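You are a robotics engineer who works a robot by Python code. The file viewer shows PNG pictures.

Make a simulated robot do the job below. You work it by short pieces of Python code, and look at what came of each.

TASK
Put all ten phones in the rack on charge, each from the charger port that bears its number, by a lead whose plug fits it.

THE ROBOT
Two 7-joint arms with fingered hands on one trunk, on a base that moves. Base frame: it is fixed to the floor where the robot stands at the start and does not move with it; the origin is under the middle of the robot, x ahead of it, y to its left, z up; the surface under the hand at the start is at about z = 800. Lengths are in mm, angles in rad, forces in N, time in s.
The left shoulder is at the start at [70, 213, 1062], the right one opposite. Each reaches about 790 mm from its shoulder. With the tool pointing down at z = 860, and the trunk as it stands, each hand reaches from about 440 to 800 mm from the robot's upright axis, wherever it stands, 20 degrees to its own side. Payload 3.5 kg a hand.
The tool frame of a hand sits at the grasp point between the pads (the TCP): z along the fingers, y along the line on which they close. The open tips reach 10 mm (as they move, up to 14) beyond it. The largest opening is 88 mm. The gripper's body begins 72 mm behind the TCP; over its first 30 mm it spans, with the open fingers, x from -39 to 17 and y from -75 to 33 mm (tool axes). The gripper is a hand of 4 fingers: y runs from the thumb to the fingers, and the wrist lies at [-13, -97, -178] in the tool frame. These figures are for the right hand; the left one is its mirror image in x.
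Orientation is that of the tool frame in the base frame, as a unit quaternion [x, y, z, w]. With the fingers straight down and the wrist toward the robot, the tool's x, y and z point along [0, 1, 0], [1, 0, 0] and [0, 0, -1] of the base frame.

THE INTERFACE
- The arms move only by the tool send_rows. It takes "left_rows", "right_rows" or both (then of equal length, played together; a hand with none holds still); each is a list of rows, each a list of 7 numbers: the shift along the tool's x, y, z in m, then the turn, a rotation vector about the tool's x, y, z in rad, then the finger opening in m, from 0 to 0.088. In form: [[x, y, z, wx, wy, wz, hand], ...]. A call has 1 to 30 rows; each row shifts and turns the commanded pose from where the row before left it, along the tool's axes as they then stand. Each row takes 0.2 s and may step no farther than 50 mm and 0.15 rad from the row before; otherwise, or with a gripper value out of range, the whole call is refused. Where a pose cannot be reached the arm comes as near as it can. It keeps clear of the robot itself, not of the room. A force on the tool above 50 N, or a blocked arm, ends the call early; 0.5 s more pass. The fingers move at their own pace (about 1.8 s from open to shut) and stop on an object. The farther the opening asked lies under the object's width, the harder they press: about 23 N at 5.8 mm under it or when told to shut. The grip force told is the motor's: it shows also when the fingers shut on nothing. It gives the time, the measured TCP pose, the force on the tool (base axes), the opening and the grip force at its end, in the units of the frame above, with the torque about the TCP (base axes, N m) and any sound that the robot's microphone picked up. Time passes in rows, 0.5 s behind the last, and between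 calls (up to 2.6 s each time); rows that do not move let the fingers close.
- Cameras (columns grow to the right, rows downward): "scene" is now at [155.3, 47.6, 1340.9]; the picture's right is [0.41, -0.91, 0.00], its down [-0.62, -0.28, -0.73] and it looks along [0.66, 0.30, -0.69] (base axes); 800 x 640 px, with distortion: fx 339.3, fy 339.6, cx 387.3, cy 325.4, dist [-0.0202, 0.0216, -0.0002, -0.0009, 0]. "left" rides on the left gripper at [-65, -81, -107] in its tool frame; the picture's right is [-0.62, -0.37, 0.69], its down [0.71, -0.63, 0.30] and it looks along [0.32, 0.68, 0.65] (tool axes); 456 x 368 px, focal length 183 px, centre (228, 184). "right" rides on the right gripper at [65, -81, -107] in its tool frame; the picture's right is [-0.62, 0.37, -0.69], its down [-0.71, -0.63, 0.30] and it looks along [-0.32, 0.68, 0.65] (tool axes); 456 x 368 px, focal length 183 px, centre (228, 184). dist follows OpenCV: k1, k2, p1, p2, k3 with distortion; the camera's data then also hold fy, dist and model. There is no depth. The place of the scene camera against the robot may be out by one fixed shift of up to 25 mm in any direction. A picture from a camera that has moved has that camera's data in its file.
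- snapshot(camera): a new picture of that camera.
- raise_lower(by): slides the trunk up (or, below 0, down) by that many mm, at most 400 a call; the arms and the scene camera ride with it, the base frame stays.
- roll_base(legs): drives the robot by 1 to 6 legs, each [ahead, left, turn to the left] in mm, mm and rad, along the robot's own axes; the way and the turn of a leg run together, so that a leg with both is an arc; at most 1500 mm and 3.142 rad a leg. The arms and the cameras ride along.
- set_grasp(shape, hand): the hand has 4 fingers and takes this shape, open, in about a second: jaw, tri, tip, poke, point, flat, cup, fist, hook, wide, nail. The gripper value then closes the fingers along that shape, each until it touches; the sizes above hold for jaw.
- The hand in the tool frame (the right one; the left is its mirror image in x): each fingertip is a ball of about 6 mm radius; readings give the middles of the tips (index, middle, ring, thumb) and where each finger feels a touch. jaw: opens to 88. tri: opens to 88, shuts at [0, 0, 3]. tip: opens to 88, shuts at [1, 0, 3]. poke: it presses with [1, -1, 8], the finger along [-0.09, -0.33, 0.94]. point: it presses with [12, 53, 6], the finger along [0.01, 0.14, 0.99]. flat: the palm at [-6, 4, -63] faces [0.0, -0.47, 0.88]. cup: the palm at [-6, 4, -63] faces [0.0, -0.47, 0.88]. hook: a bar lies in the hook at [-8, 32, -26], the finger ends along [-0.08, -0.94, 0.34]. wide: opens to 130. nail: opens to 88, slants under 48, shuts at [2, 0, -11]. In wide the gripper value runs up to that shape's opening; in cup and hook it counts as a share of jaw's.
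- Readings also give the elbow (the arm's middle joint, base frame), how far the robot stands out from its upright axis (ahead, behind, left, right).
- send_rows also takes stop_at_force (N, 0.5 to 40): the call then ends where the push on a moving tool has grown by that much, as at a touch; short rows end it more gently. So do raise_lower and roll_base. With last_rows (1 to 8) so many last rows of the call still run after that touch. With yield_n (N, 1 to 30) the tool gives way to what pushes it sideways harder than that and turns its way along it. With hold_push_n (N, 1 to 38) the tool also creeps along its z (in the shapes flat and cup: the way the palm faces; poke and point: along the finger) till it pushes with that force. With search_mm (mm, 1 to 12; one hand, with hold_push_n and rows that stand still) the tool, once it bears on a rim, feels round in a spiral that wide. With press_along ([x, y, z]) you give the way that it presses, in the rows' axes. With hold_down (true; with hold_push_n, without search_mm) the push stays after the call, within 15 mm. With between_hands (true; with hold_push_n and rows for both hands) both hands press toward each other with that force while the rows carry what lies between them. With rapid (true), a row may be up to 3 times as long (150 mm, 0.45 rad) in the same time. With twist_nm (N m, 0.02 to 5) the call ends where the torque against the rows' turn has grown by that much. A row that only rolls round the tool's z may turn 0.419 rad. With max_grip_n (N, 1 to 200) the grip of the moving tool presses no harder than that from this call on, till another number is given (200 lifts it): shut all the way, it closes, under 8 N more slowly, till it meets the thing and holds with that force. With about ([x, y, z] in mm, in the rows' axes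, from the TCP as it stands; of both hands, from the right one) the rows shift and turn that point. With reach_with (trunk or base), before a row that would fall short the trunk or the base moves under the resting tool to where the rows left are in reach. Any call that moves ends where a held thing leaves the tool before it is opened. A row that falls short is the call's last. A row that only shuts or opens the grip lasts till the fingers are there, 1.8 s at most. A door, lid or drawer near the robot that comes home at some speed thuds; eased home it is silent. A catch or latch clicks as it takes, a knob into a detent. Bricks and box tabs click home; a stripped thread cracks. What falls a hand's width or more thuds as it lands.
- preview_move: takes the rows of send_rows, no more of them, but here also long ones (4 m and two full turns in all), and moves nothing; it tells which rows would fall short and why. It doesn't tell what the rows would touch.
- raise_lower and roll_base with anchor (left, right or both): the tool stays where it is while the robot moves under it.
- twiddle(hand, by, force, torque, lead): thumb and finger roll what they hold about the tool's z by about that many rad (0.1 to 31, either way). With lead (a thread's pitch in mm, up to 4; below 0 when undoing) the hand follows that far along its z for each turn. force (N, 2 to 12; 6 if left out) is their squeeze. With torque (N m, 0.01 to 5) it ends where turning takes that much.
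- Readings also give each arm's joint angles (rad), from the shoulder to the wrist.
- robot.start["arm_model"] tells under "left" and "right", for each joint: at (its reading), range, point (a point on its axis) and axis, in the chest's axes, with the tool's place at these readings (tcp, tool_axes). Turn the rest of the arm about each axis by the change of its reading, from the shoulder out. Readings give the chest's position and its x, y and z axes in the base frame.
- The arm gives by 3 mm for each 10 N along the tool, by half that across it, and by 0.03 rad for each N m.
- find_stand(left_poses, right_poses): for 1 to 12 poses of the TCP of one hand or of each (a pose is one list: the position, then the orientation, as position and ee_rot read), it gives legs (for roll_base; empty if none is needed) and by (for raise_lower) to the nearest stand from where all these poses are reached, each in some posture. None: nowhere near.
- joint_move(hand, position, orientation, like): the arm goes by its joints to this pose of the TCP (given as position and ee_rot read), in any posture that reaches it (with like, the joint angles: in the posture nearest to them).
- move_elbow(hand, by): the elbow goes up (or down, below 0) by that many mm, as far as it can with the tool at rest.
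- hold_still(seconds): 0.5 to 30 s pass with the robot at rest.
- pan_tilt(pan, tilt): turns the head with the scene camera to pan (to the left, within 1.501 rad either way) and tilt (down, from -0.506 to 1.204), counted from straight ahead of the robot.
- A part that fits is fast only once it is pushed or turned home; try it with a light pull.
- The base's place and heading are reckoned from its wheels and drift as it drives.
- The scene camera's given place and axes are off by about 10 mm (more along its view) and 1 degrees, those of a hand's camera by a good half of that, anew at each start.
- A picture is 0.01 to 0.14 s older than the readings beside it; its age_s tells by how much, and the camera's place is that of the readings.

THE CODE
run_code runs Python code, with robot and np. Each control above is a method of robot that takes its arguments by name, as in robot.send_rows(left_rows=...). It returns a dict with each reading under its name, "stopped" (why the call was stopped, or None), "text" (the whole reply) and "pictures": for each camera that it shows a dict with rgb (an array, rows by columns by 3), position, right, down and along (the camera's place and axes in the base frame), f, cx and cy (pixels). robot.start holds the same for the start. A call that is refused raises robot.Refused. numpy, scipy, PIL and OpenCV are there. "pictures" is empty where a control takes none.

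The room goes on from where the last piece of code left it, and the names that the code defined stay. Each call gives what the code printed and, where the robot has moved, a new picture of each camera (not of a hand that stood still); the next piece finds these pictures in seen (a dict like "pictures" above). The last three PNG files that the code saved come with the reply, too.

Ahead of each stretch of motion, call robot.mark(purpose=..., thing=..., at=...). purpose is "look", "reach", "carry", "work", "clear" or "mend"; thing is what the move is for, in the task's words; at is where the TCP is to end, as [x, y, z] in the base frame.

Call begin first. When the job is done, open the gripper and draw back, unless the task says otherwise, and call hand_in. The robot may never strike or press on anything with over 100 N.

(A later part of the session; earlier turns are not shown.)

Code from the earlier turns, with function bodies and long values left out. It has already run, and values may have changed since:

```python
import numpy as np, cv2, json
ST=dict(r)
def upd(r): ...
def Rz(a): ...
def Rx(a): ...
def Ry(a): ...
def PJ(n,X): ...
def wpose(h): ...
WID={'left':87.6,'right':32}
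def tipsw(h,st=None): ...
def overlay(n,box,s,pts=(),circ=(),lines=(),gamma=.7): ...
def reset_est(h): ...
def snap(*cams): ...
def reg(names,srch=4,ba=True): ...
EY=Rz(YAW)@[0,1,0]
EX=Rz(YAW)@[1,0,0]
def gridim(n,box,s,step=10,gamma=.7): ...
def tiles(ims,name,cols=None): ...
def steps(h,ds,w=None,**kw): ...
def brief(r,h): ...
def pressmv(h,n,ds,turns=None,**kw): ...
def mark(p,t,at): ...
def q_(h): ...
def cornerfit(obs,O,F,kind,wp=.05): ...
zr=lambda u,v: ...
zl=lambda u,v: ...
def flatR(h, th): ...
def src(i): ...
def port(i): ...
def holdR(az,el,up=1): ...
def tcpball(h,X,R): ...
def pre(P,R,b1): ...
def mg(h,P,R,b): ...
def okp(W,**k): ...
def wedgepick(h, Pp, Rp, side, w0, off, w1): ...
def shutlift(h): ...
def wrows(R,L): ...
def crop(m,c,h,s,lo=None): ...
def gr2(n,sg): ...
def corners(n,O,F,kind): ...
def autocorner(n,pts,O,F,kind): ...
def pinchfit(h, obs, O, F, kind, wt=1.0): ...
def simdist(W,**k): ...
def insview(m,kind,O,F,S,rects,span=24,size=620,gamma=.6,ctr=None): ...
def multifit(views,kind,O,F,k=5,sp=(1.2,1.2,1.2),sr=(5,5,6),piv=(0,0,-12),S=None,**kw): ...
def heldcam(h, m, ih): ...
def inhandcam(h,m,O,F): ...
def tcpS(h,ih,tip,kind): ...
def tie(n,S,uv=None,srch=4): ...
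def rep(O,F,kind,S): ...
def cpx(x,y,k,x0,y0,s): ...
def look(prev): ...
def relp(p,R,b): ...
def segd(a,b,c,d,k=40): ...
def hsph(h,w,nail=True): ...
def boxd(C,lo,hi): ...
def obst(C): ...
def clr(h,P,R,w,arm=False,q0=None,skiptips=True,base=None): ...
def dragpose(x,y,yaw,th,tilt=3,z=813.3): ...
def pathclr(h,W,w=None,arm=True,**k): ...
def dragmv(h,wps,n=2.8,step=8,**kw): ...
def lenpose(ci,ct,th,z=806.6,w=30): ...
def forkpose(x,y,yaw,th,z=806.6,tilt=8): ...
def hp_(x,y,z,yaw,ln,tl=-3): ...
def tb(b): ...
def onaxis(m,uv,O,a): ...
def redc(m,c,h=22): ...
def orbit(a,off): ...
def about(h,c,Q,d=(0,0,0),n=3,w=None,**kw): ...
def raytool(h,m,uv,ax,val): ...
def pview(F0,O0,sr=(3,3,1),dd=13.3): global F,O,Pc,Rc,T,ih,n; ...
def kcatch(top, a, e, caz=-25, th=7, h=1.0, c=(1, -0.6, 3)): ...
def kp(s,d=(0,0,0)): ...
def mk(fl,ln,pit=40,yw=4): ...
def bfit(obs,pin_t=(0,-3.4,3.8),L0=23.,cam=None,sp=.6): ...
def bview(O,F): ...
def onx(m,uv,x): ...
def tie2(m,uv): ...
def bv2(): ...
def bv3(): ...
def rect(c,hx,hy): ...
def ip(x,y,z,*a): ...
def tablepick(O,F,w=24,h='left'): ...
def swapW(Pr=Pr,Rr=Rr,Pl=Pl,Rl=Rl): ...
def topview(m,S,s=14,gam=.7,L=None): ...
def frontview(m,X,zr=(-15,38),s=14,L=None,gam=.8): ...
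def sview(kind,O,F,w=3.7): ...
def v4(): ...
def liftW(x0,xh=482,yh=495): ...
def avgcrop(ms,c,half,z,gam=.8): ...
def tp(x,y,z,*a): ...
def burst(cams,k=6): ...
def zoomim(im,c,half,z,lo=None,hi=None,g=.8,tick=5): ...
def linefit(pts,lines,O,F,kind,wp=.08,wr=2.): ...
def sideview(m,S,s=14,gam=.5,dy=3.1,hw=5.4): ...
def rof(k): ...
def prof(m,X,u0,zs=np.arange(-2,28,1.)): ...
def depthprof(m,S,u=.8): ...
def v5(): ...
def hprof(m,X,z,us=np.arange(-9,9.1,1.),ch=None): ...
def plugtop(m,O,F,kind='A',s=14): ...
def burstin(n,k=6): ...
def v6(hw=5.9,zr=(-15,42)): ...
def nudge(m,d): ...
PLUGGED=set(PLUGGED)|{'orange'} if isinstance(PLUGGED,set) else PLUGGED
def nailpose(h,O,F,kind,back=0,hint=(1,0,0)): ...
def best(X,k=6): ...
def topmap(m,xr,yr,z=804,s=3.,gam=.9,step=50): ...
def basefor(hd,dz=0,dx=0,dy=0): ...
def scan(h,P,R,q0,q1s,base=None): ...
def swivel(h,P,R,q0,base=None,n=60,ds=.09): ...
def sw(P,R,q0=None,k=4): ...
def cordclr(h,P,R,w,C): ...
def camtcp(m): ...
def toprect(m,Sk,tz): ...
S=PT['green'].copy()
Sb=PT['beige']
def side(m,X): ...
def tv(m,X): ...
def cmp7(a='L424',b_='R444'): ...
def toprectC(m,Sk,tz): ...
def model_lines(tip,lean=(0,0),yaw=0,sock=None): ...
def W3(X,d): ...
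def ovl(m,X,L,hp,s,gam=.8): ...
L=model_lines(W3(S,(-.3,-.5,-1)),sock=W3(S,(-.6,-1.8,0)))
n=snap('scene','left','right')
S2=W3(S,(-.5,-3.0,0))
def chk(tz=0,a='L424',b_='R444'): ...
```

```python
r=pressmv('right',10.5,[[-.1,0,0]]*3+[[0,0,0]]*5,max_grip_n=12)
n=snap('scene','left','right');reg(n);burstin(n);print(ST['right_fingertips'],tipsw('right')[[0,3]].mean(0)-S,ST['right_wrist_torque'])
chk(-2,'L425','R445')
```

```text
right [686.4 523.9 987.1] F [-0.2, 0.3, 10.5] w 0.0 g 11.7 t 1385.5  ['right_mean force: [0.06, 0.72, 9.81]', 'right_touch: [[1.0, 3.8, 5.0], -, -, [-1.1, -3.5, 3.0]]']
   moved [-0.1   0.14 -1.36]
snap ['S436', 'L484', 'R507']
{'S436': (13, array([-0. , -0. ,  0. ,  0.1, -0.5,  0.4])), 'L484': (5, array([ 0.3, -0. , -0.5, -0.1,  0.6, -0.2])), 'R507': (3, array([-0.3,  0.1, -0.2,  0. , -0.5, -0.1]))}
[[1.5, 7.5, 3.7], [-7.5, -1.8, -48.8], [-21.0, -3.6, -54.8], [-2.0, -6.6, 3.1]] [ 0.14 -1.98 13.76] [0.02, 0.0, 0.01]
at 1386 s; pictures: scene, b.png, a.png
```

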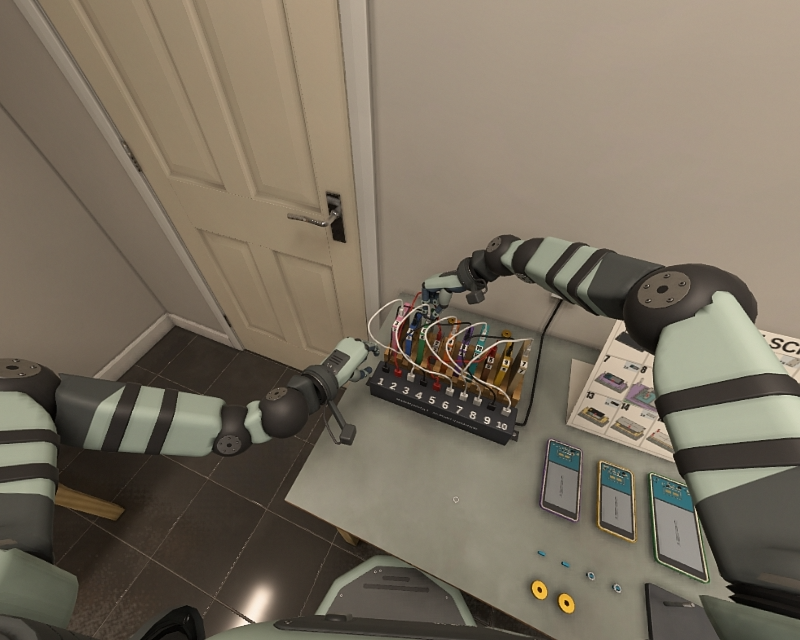

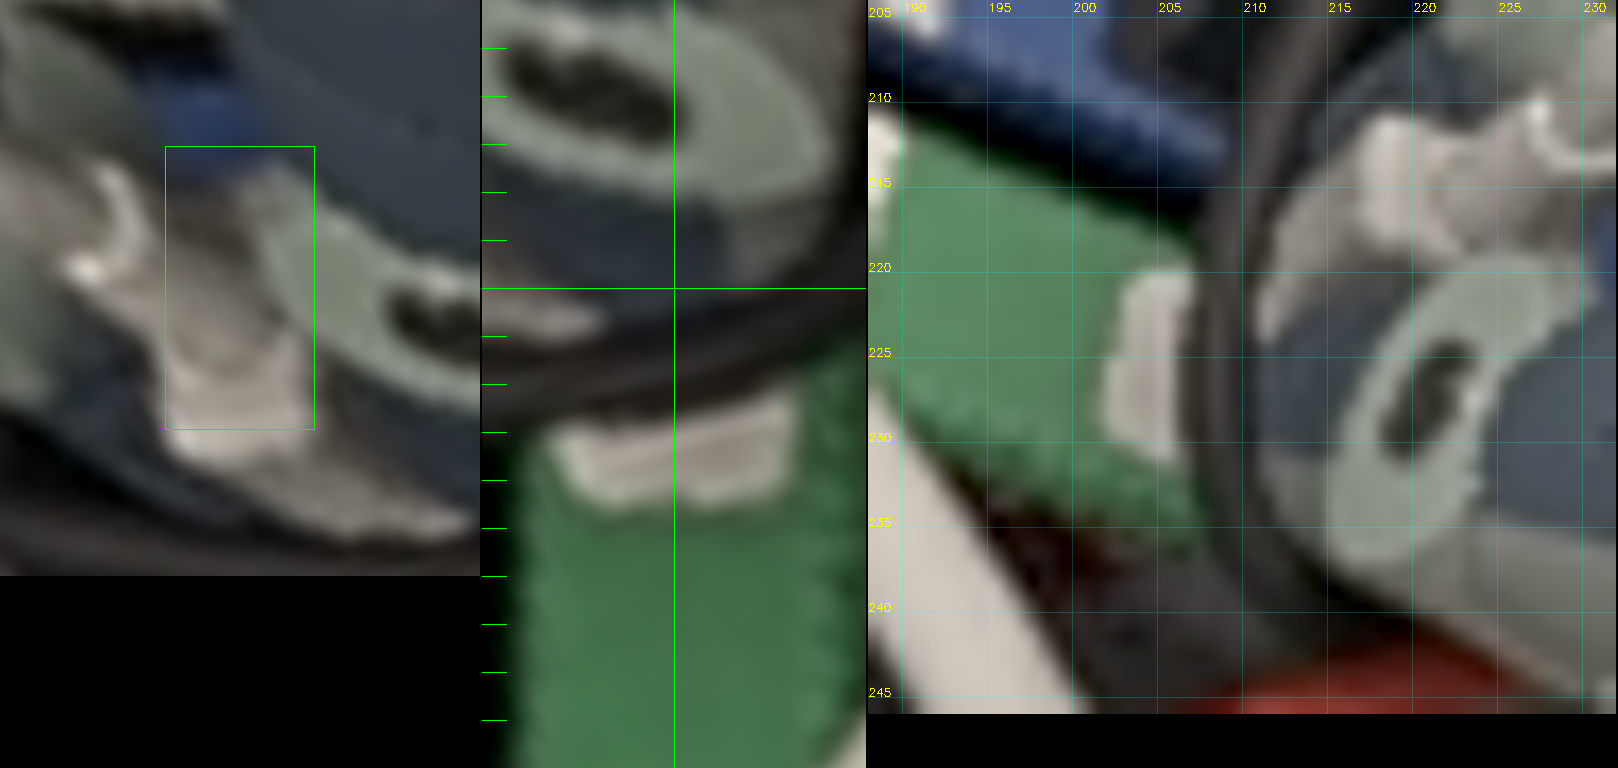

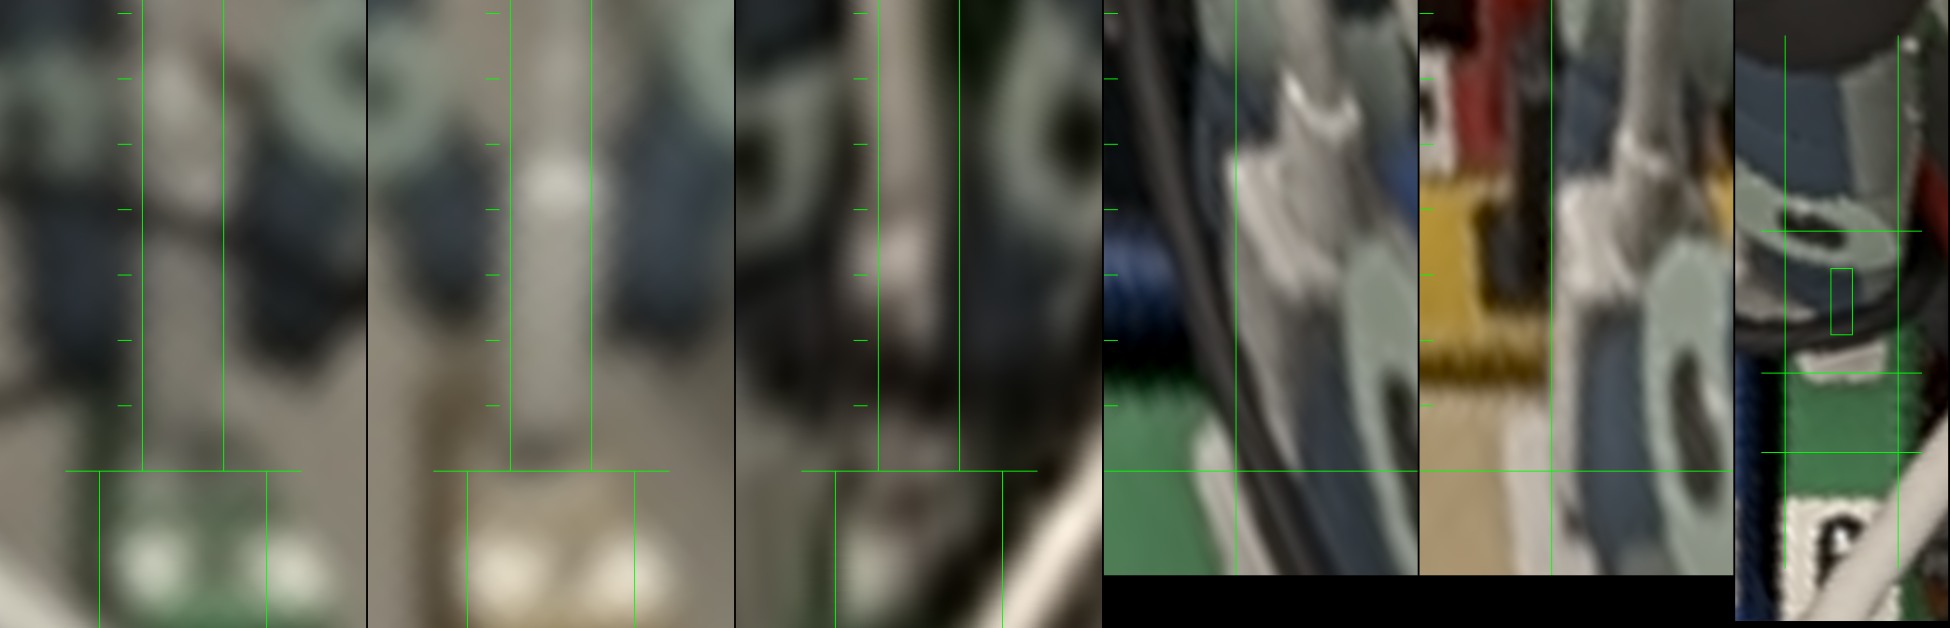

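```python
r=pressmv('right',15,[[.1,0,0]]*3+[[0,0,0]]*6,max_grip_n=19)
n=snap('scene','left','right');reg(n);burstin(n);print(ST['right_fingertips'],tipsw('right')[[0,3]].mean(0)-S,ST['right_wrist_torque'])
chk(-6.3,'L426','R446')
```

```text
right [686.8 524.8 983. ] F [-0.5, 0.4, 14.7] w 0.0 g 19.0 t 1387.5  ['right_mean force: [-0.84, 0.77, 12.97]', 'right_touch: [[1.2, 3.8, 4.2], -, -, [-2.8, -3.5, 2.9]]', 'heard: snap']
   moved [-0.05  0.76 -4.34]
snap ['S437', 'L485', 'R508']
{'S437': (13, array([-0.1, -0. , -0. ,  0.2, -0.5,  0.5])), 'L485': (5, array([ 0.2, -0. , -0.6, -0.1,  0.7, -0. ])), 'R508': (3, array([-0.2,  0.3, -0.2, -0.3, -0.4, -0.2]))}
[[1.8, 5.6, 4.2], [-7.5, -1.8, -48.8], [-21.0, -3.6, -54.8], [-3.4, -5.9, 2.6]] [ 0.75 -1.56  9.29] [0.01, 0.02, -0.01]
at 1388 s; pictures: scene, right, b.png, a.png
```

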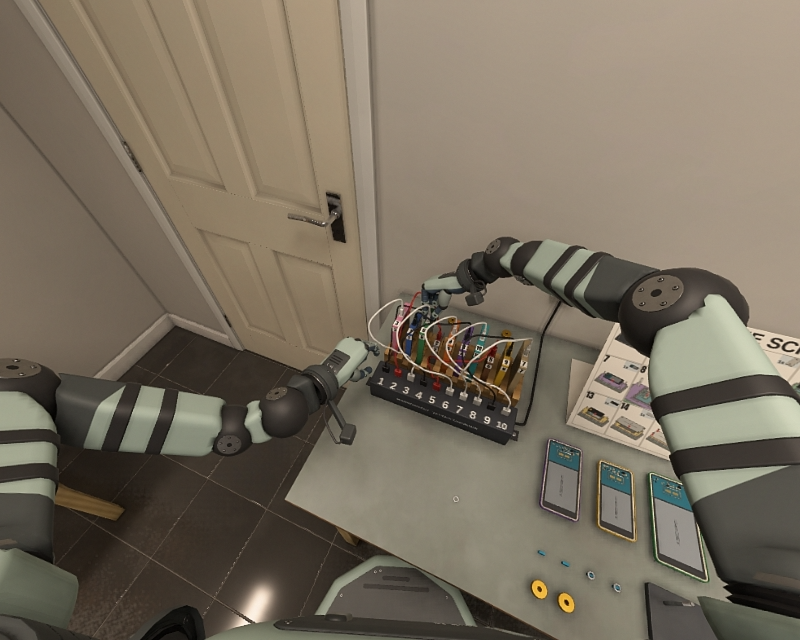

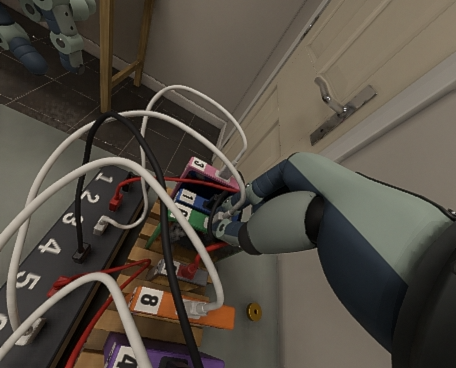

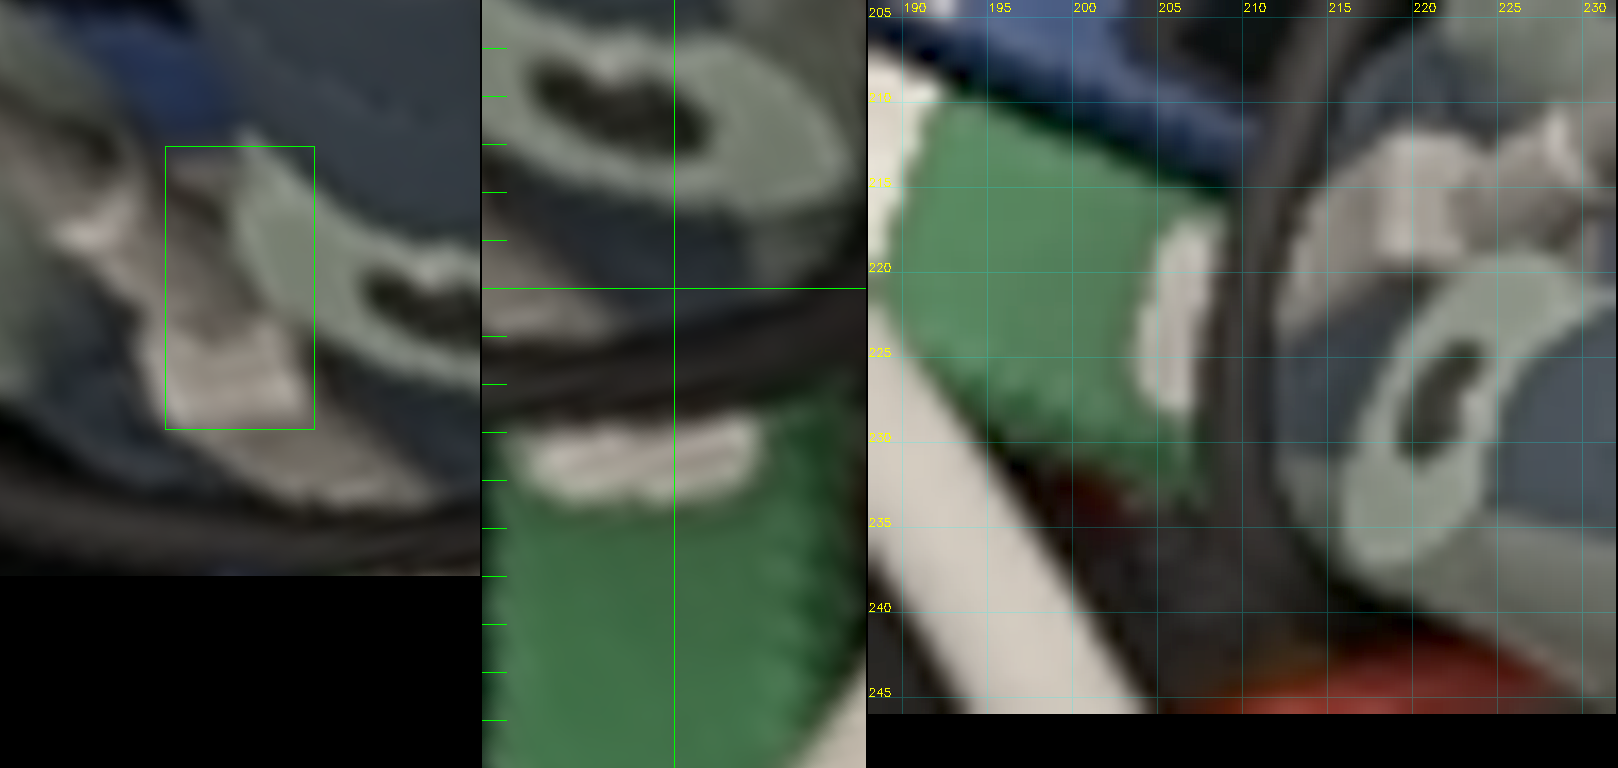

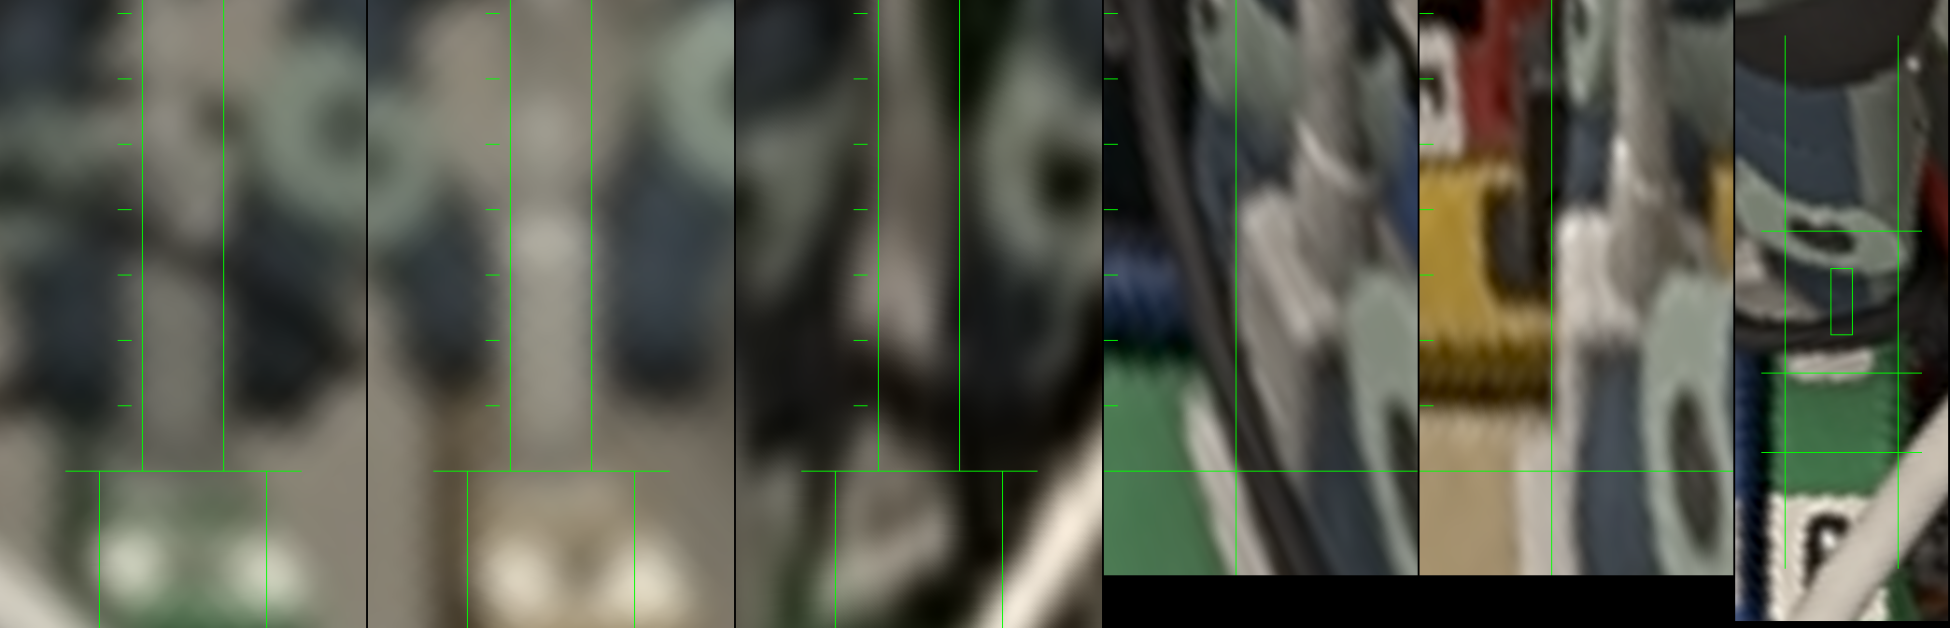

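```python
mark('work','light pull on the plug in phone 6',wpose('right')[0]+[0,2,5])
r=steps('right',[[.2,1.4,3.0],[.2,1.4,3.0],[0,1.0,2.2],[0,0,0],[0,0,0],[0,0,0]],max_grip_n=10)
n=snap('scene','left','right');reg(n);burstin(n);print(ST['right_fingertips'],tipsw('right')[[0,3]].mean(0)-S)
S2=S.copy();chk(-6.3,'L426','R446')
```

```text
right [686.  525.7 984.5] F [-0.1, 0.6, 3.6] w 0.0 g 10.2 t 1388.8  ['right_mean force: [-0.88, 0.31, 3.6]', 'right_touch: [[0.1, 2.5, 3.9], -, -, [-1.5, -4.5, 2.5]]']
   moved [-1.08  0.55  1.47]
snap ['S438', 'L486', 'R509']
{'S438': (13, array([-0.1, -0. ,  0. ,  0.2, -0.5,  0.3])), 'L486': (6, array([-0.1, -0.1,  0.3,  0.1, -0.4,  0. ])), 'R509': (3, array([ 0. ,  0.1,  0.1, -0.1,  0.1, -0.1]))}
[[1.3, 6.5, 4.0], [-7.5, -1.8, -48.8], [-21.0, -3.6, -54.8], [-3.7, -6.9, 2.9]] [ 0.69 -0.91 10.97]
at 1389 s; pictures: scene, b.png, a.png
```

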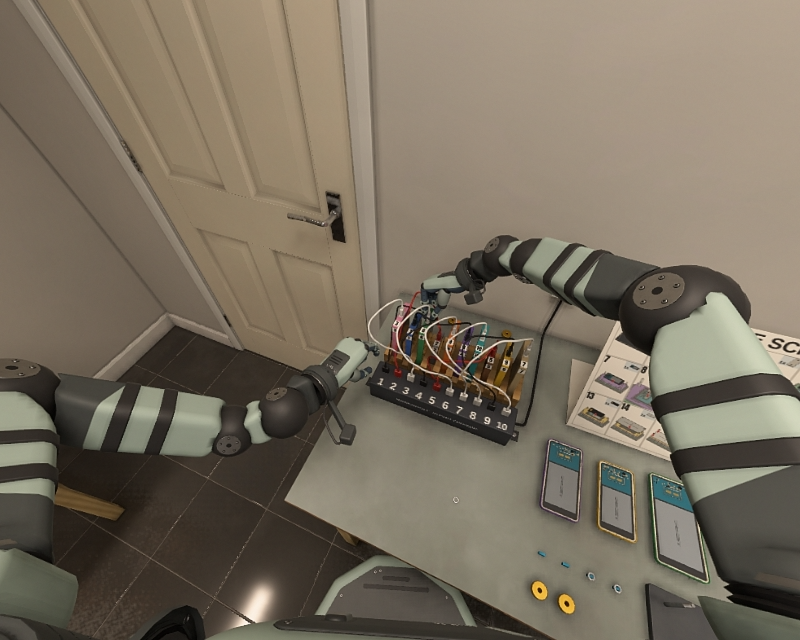

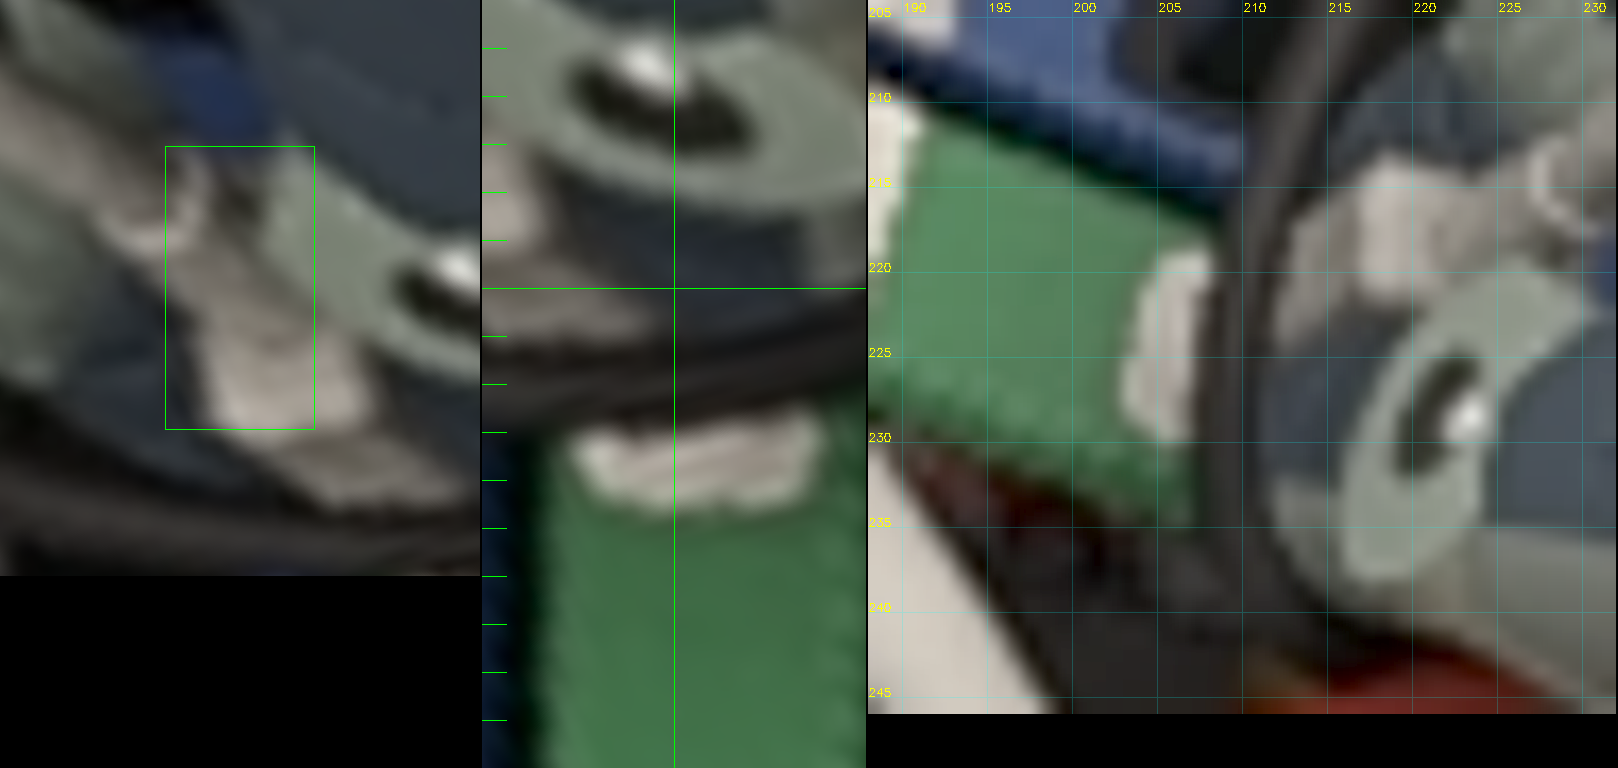

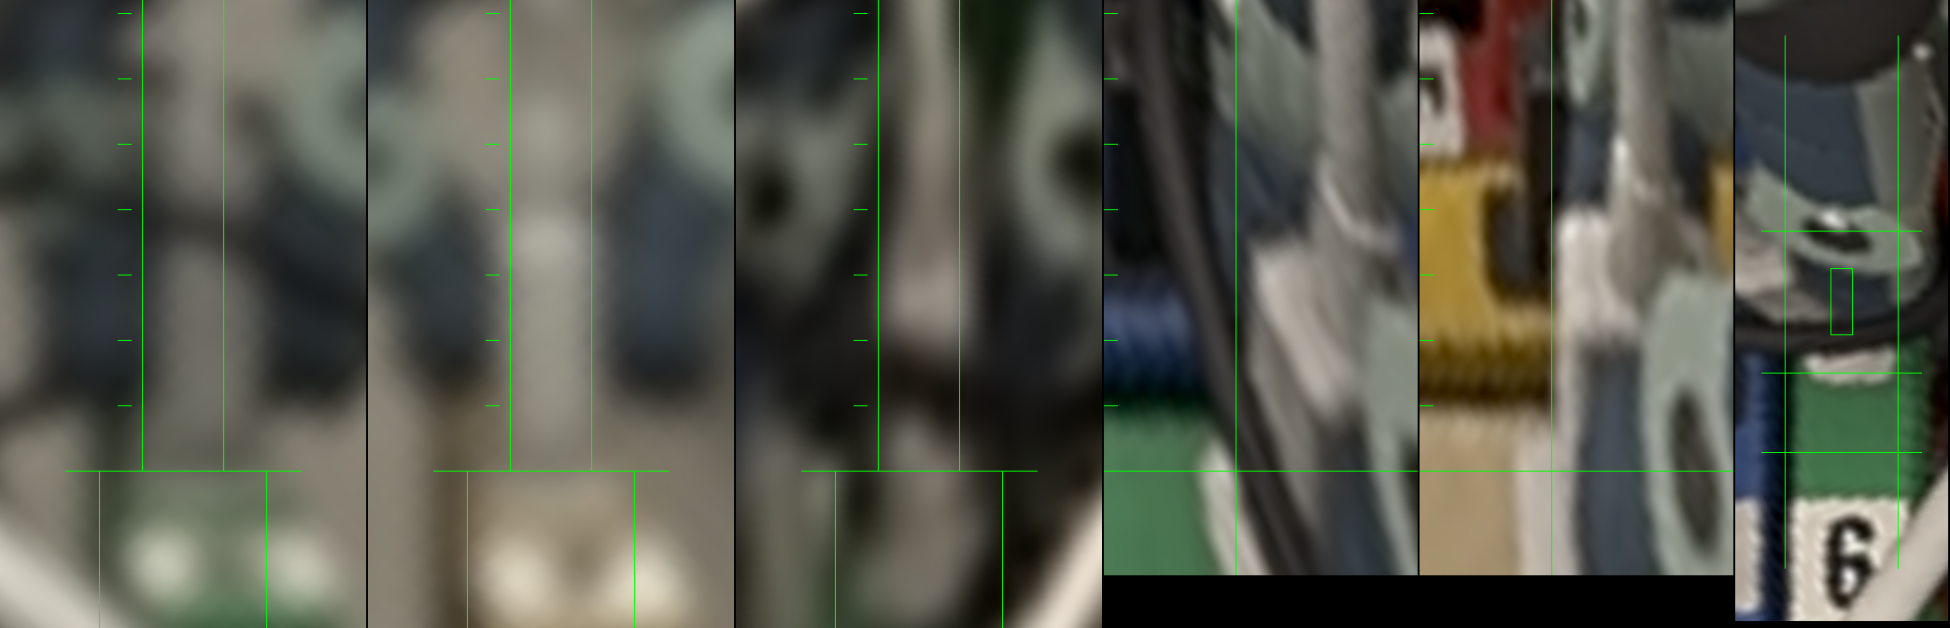

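```python
r=steps('right',[[.4,1.1,2.2],[.3,1.0,2.0],[0,0,0],[0,0,0],[0,0,0]])
n=snap('scene','left','right');reg(n);burstin(n);print(ST['right_fingertips'],tipsw('right')[[0,3]].mean(0)-S)
chk(-6.3,'L426','R446')
tiles([crop(n[1],(225,120,300,200),9),crop(n[2],(165,175,260,265),8),crop(n[0],(395,285,450,345),12)],'c.png',3) if 0 else None
```

```text
right [686.9 527.9 985. ] F [0.4, -0.2, -2.4] w 0.0 g 10.0 t 1389.9  ['right_mean force: [0.14, -0.09, -1.55]', 'right_touch: [[1.9, 2.8, 3.9], -, -, [-0.6, -2.7, 3.5]]']
   moved [0.22 1.93 0.12]
snap ['S439', 'L487', 'R510']
{'S439': (12, array([-0.1, -0. ,  0. ,  0.1, -0.6,  0.2])), 'L487': (6, array([-0. , -0.1,  0.5,  0.4, -0.2,  0.3])), 'R510': (3, array([ 0.1,  0. , -0. ,  0. ,  0.1, -0. ]))}
[[3.1, 6.7, 4.5], [-7.5, -1.8, -48.8], [-21.0, -3.6, -54.8], [-1.7, -6.4, 2.8]] [-0.3   2.05 11.66]
at 1390 s; pictures: scene, b.png, a.png
```

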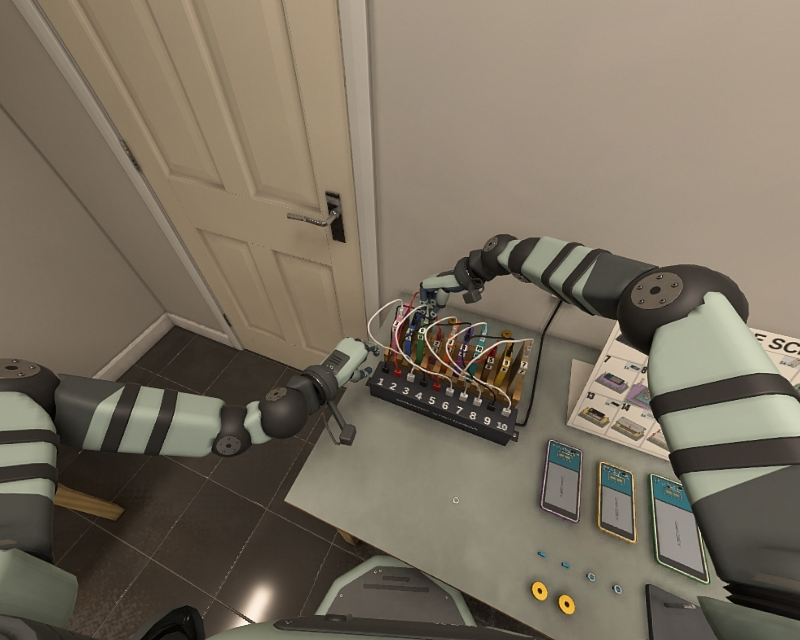

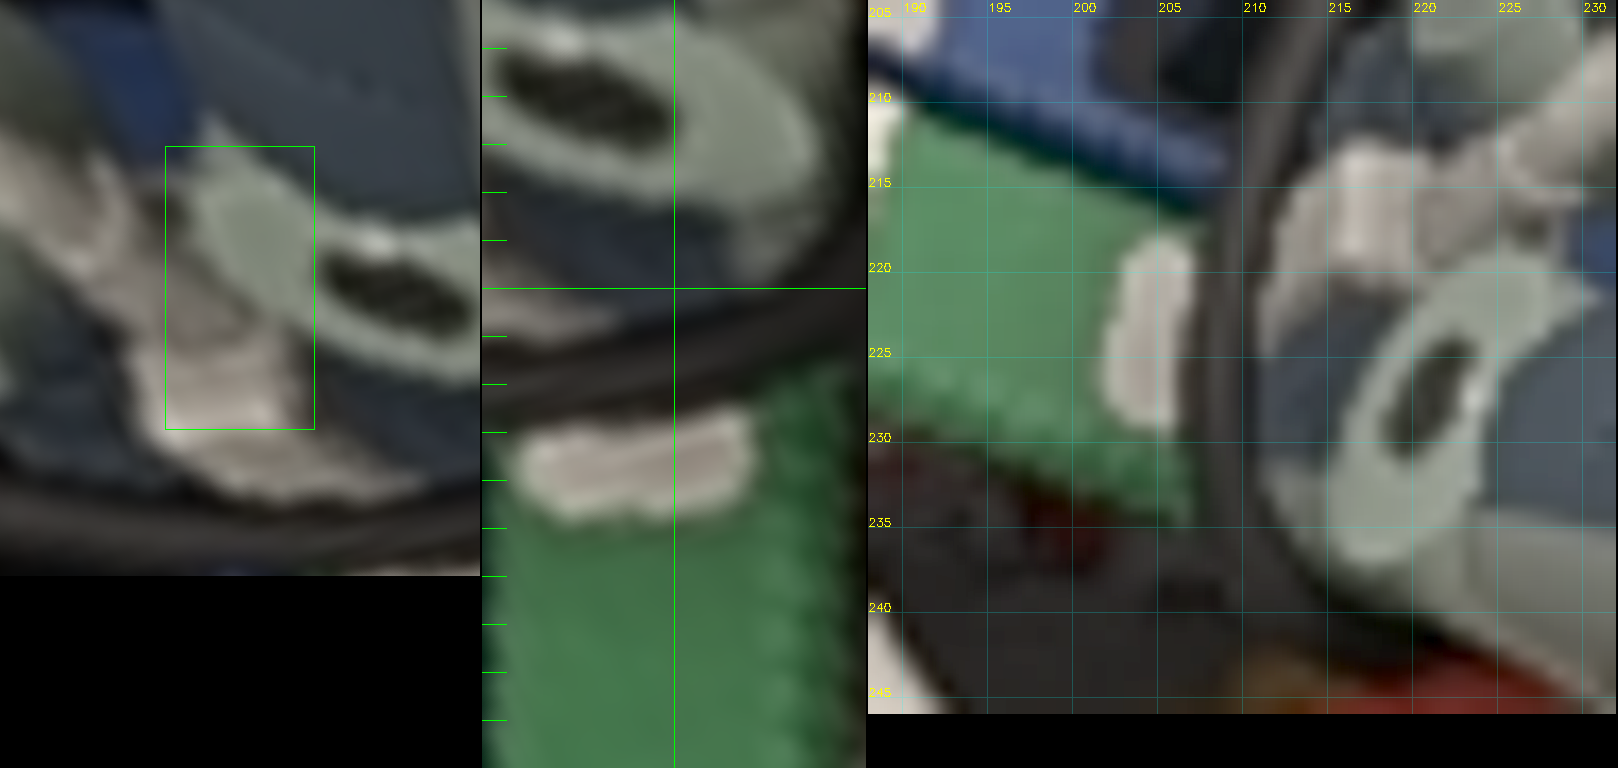

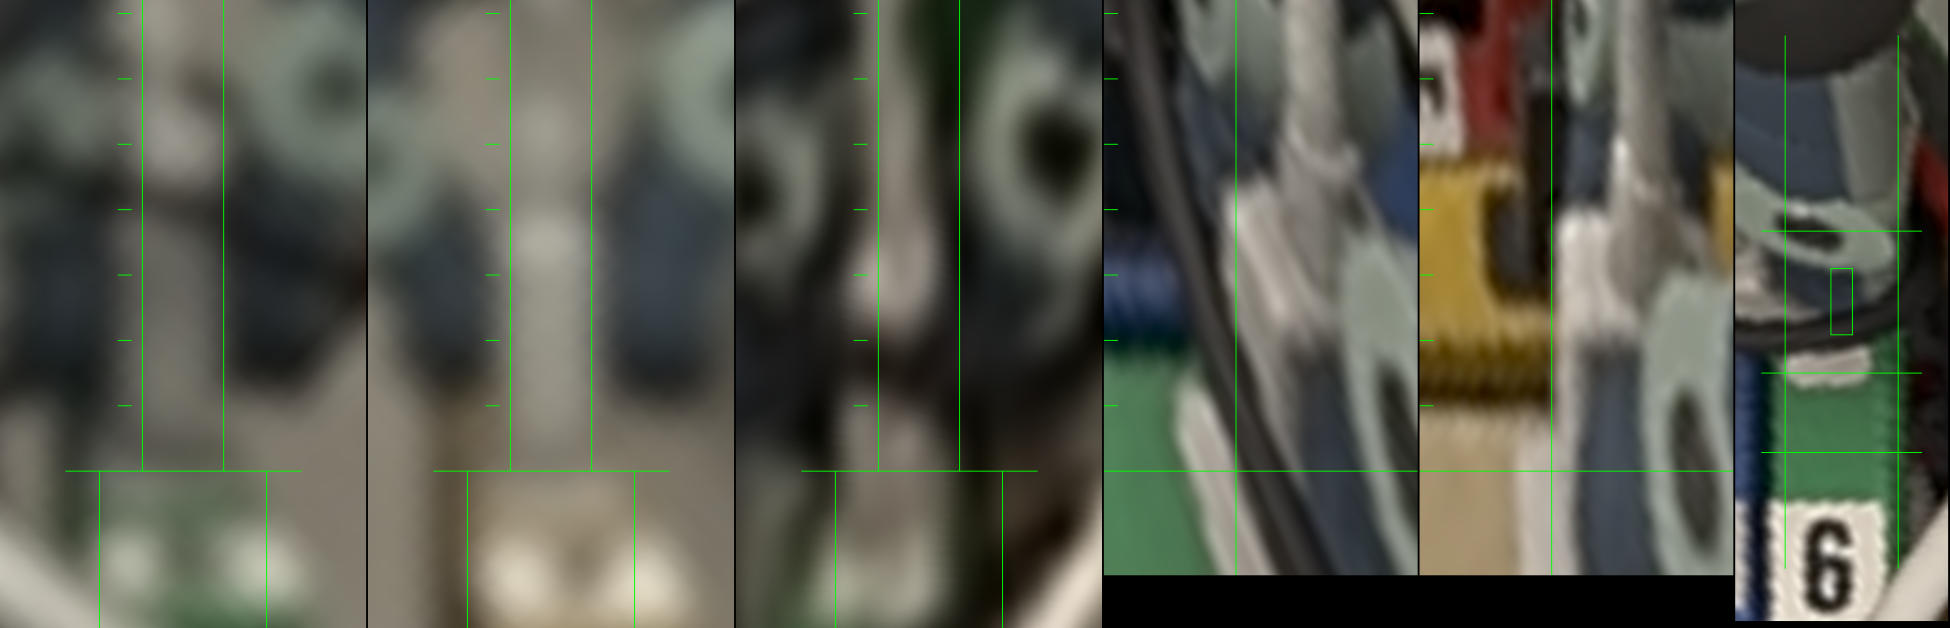

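```python
PLUGGED.append('green') if isinstance(PLUGGED,list) and 'green' not in PLUGGED else None
print(PLUGGED)
tiles([gridim(n[1],(215,105,305,205),9,10,gamma=.9),gridim(n[2],(165,160,275,275),8,10,gamma=.6)],'a.png',2)
tiles([gridim(n[0],(385,275,465,350),15,10,gamma=.6)],'b.png',1)
```

```text
{'brown', 'pink', 'blue', 'purple', 'grey', 'yellow', 'beige', 'orange', 'teal'}
at 1390 s; pictures: a.png, b.png
```

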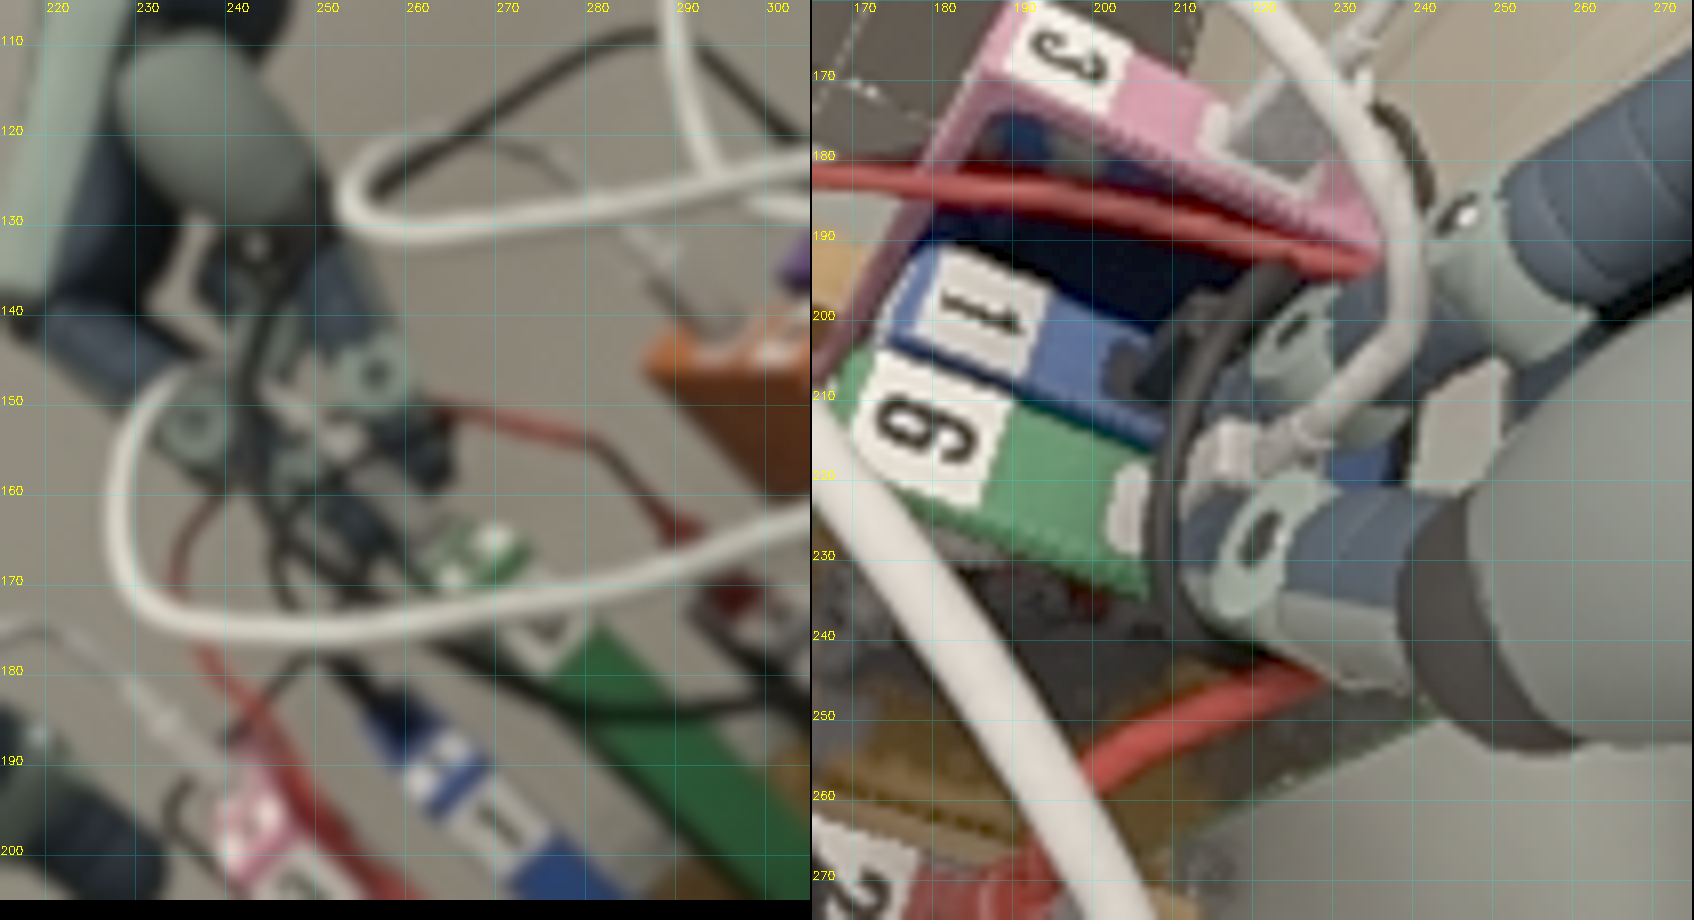

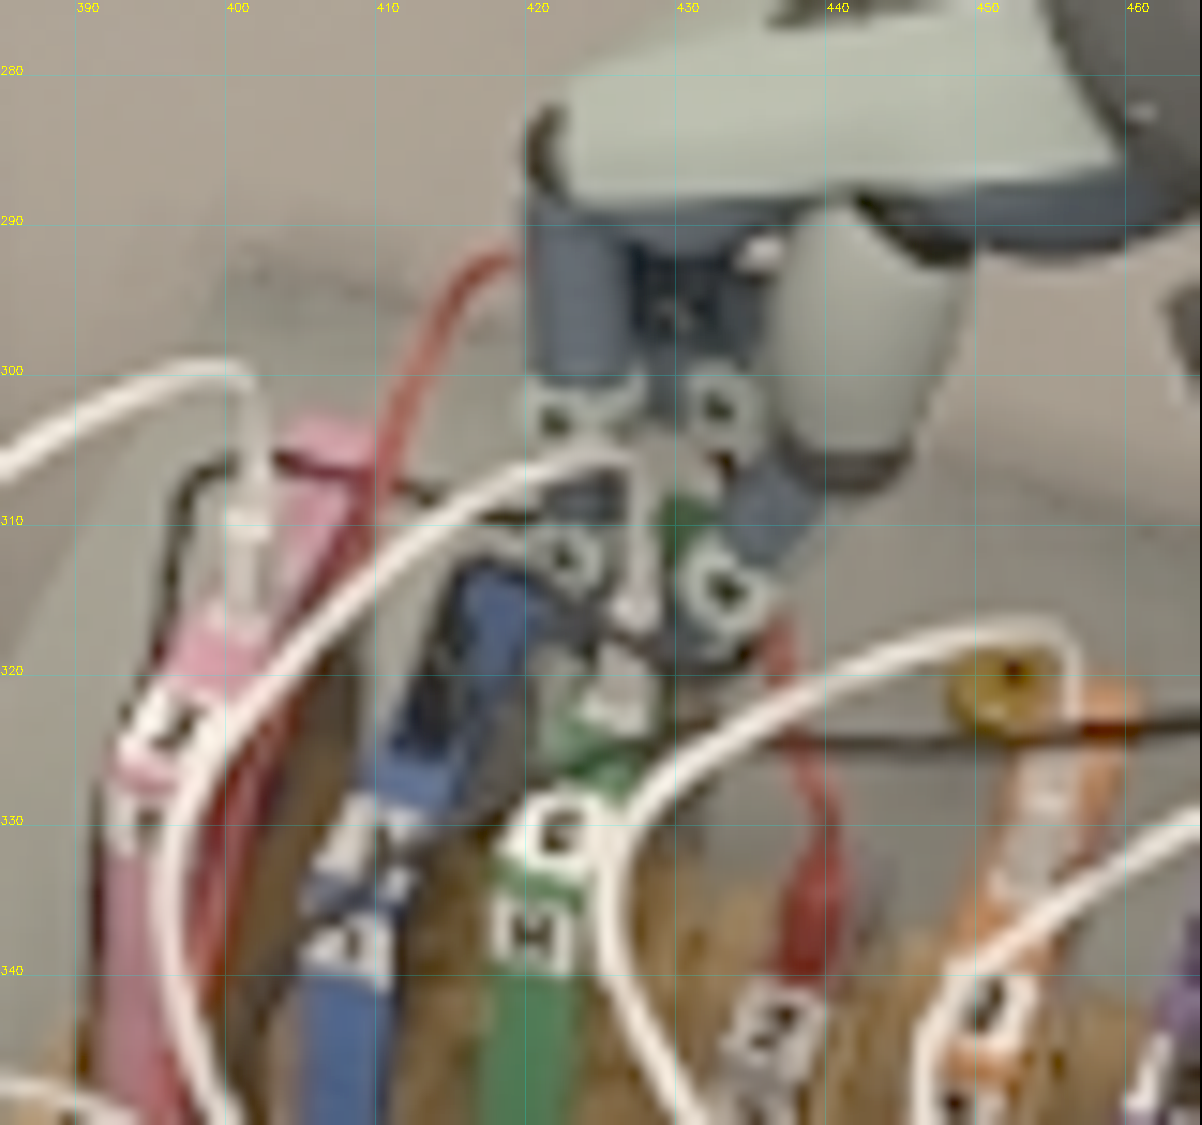

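```python
PLUGGED.add('green')
P,R=wpose('right');up=-R[:,2]
mark('clear','phone plug in phone 6',P+up*50+[8,0,0])
ds=[([0,-.8,-1.2],0),([0,0,0],10.5),([0,0,0],10.5),(up*7,10.5),(up*8,10.5),(up*10+[1,0,0],10.5),([0,0,0],10.5)]
rows=[[*map(float,R.T@np.array(d,float)/1000),0,0,0,w/1000] for d,w in ds]
r=upd(robot.send_rows(right_rows=rows,stop_at_force=6));WID['right']=10.5;reset_est('right');brief(r,'right')
n=snap('scene','left','right');reg(n);burstin(n)
tiles([gridim(n[1],(215,105,305,205),9,10,gamma=.9),gridim(n[2],(155,160,265,275),8,10,gamma=.6)],'a.png',2)
tiles([gridim(n[0],(385,275,465,350),12,10,gamma=.6)],'b.png',1)
```

```text
right [ 694.4  526.5 1008.3] F [0.3, 0.8, -0.2] w 9.6 g 0.1 t 1392.7  []
snap ['S440', 'L488', 'R511']
{'S440': (13, array([-0.1, -0. ,  0. ,  0.2, -0.6,  0.2])), 'L488': (6, array([-0. ,  0.1,  0.4,  0.1, -0.3,  0.4])), 'R511': (2, array([ 0.1,  0. , -0. , -0.1,  0. , -0. ]))}
at 1393 s; pictures: scene, right, a.png, b.png
```

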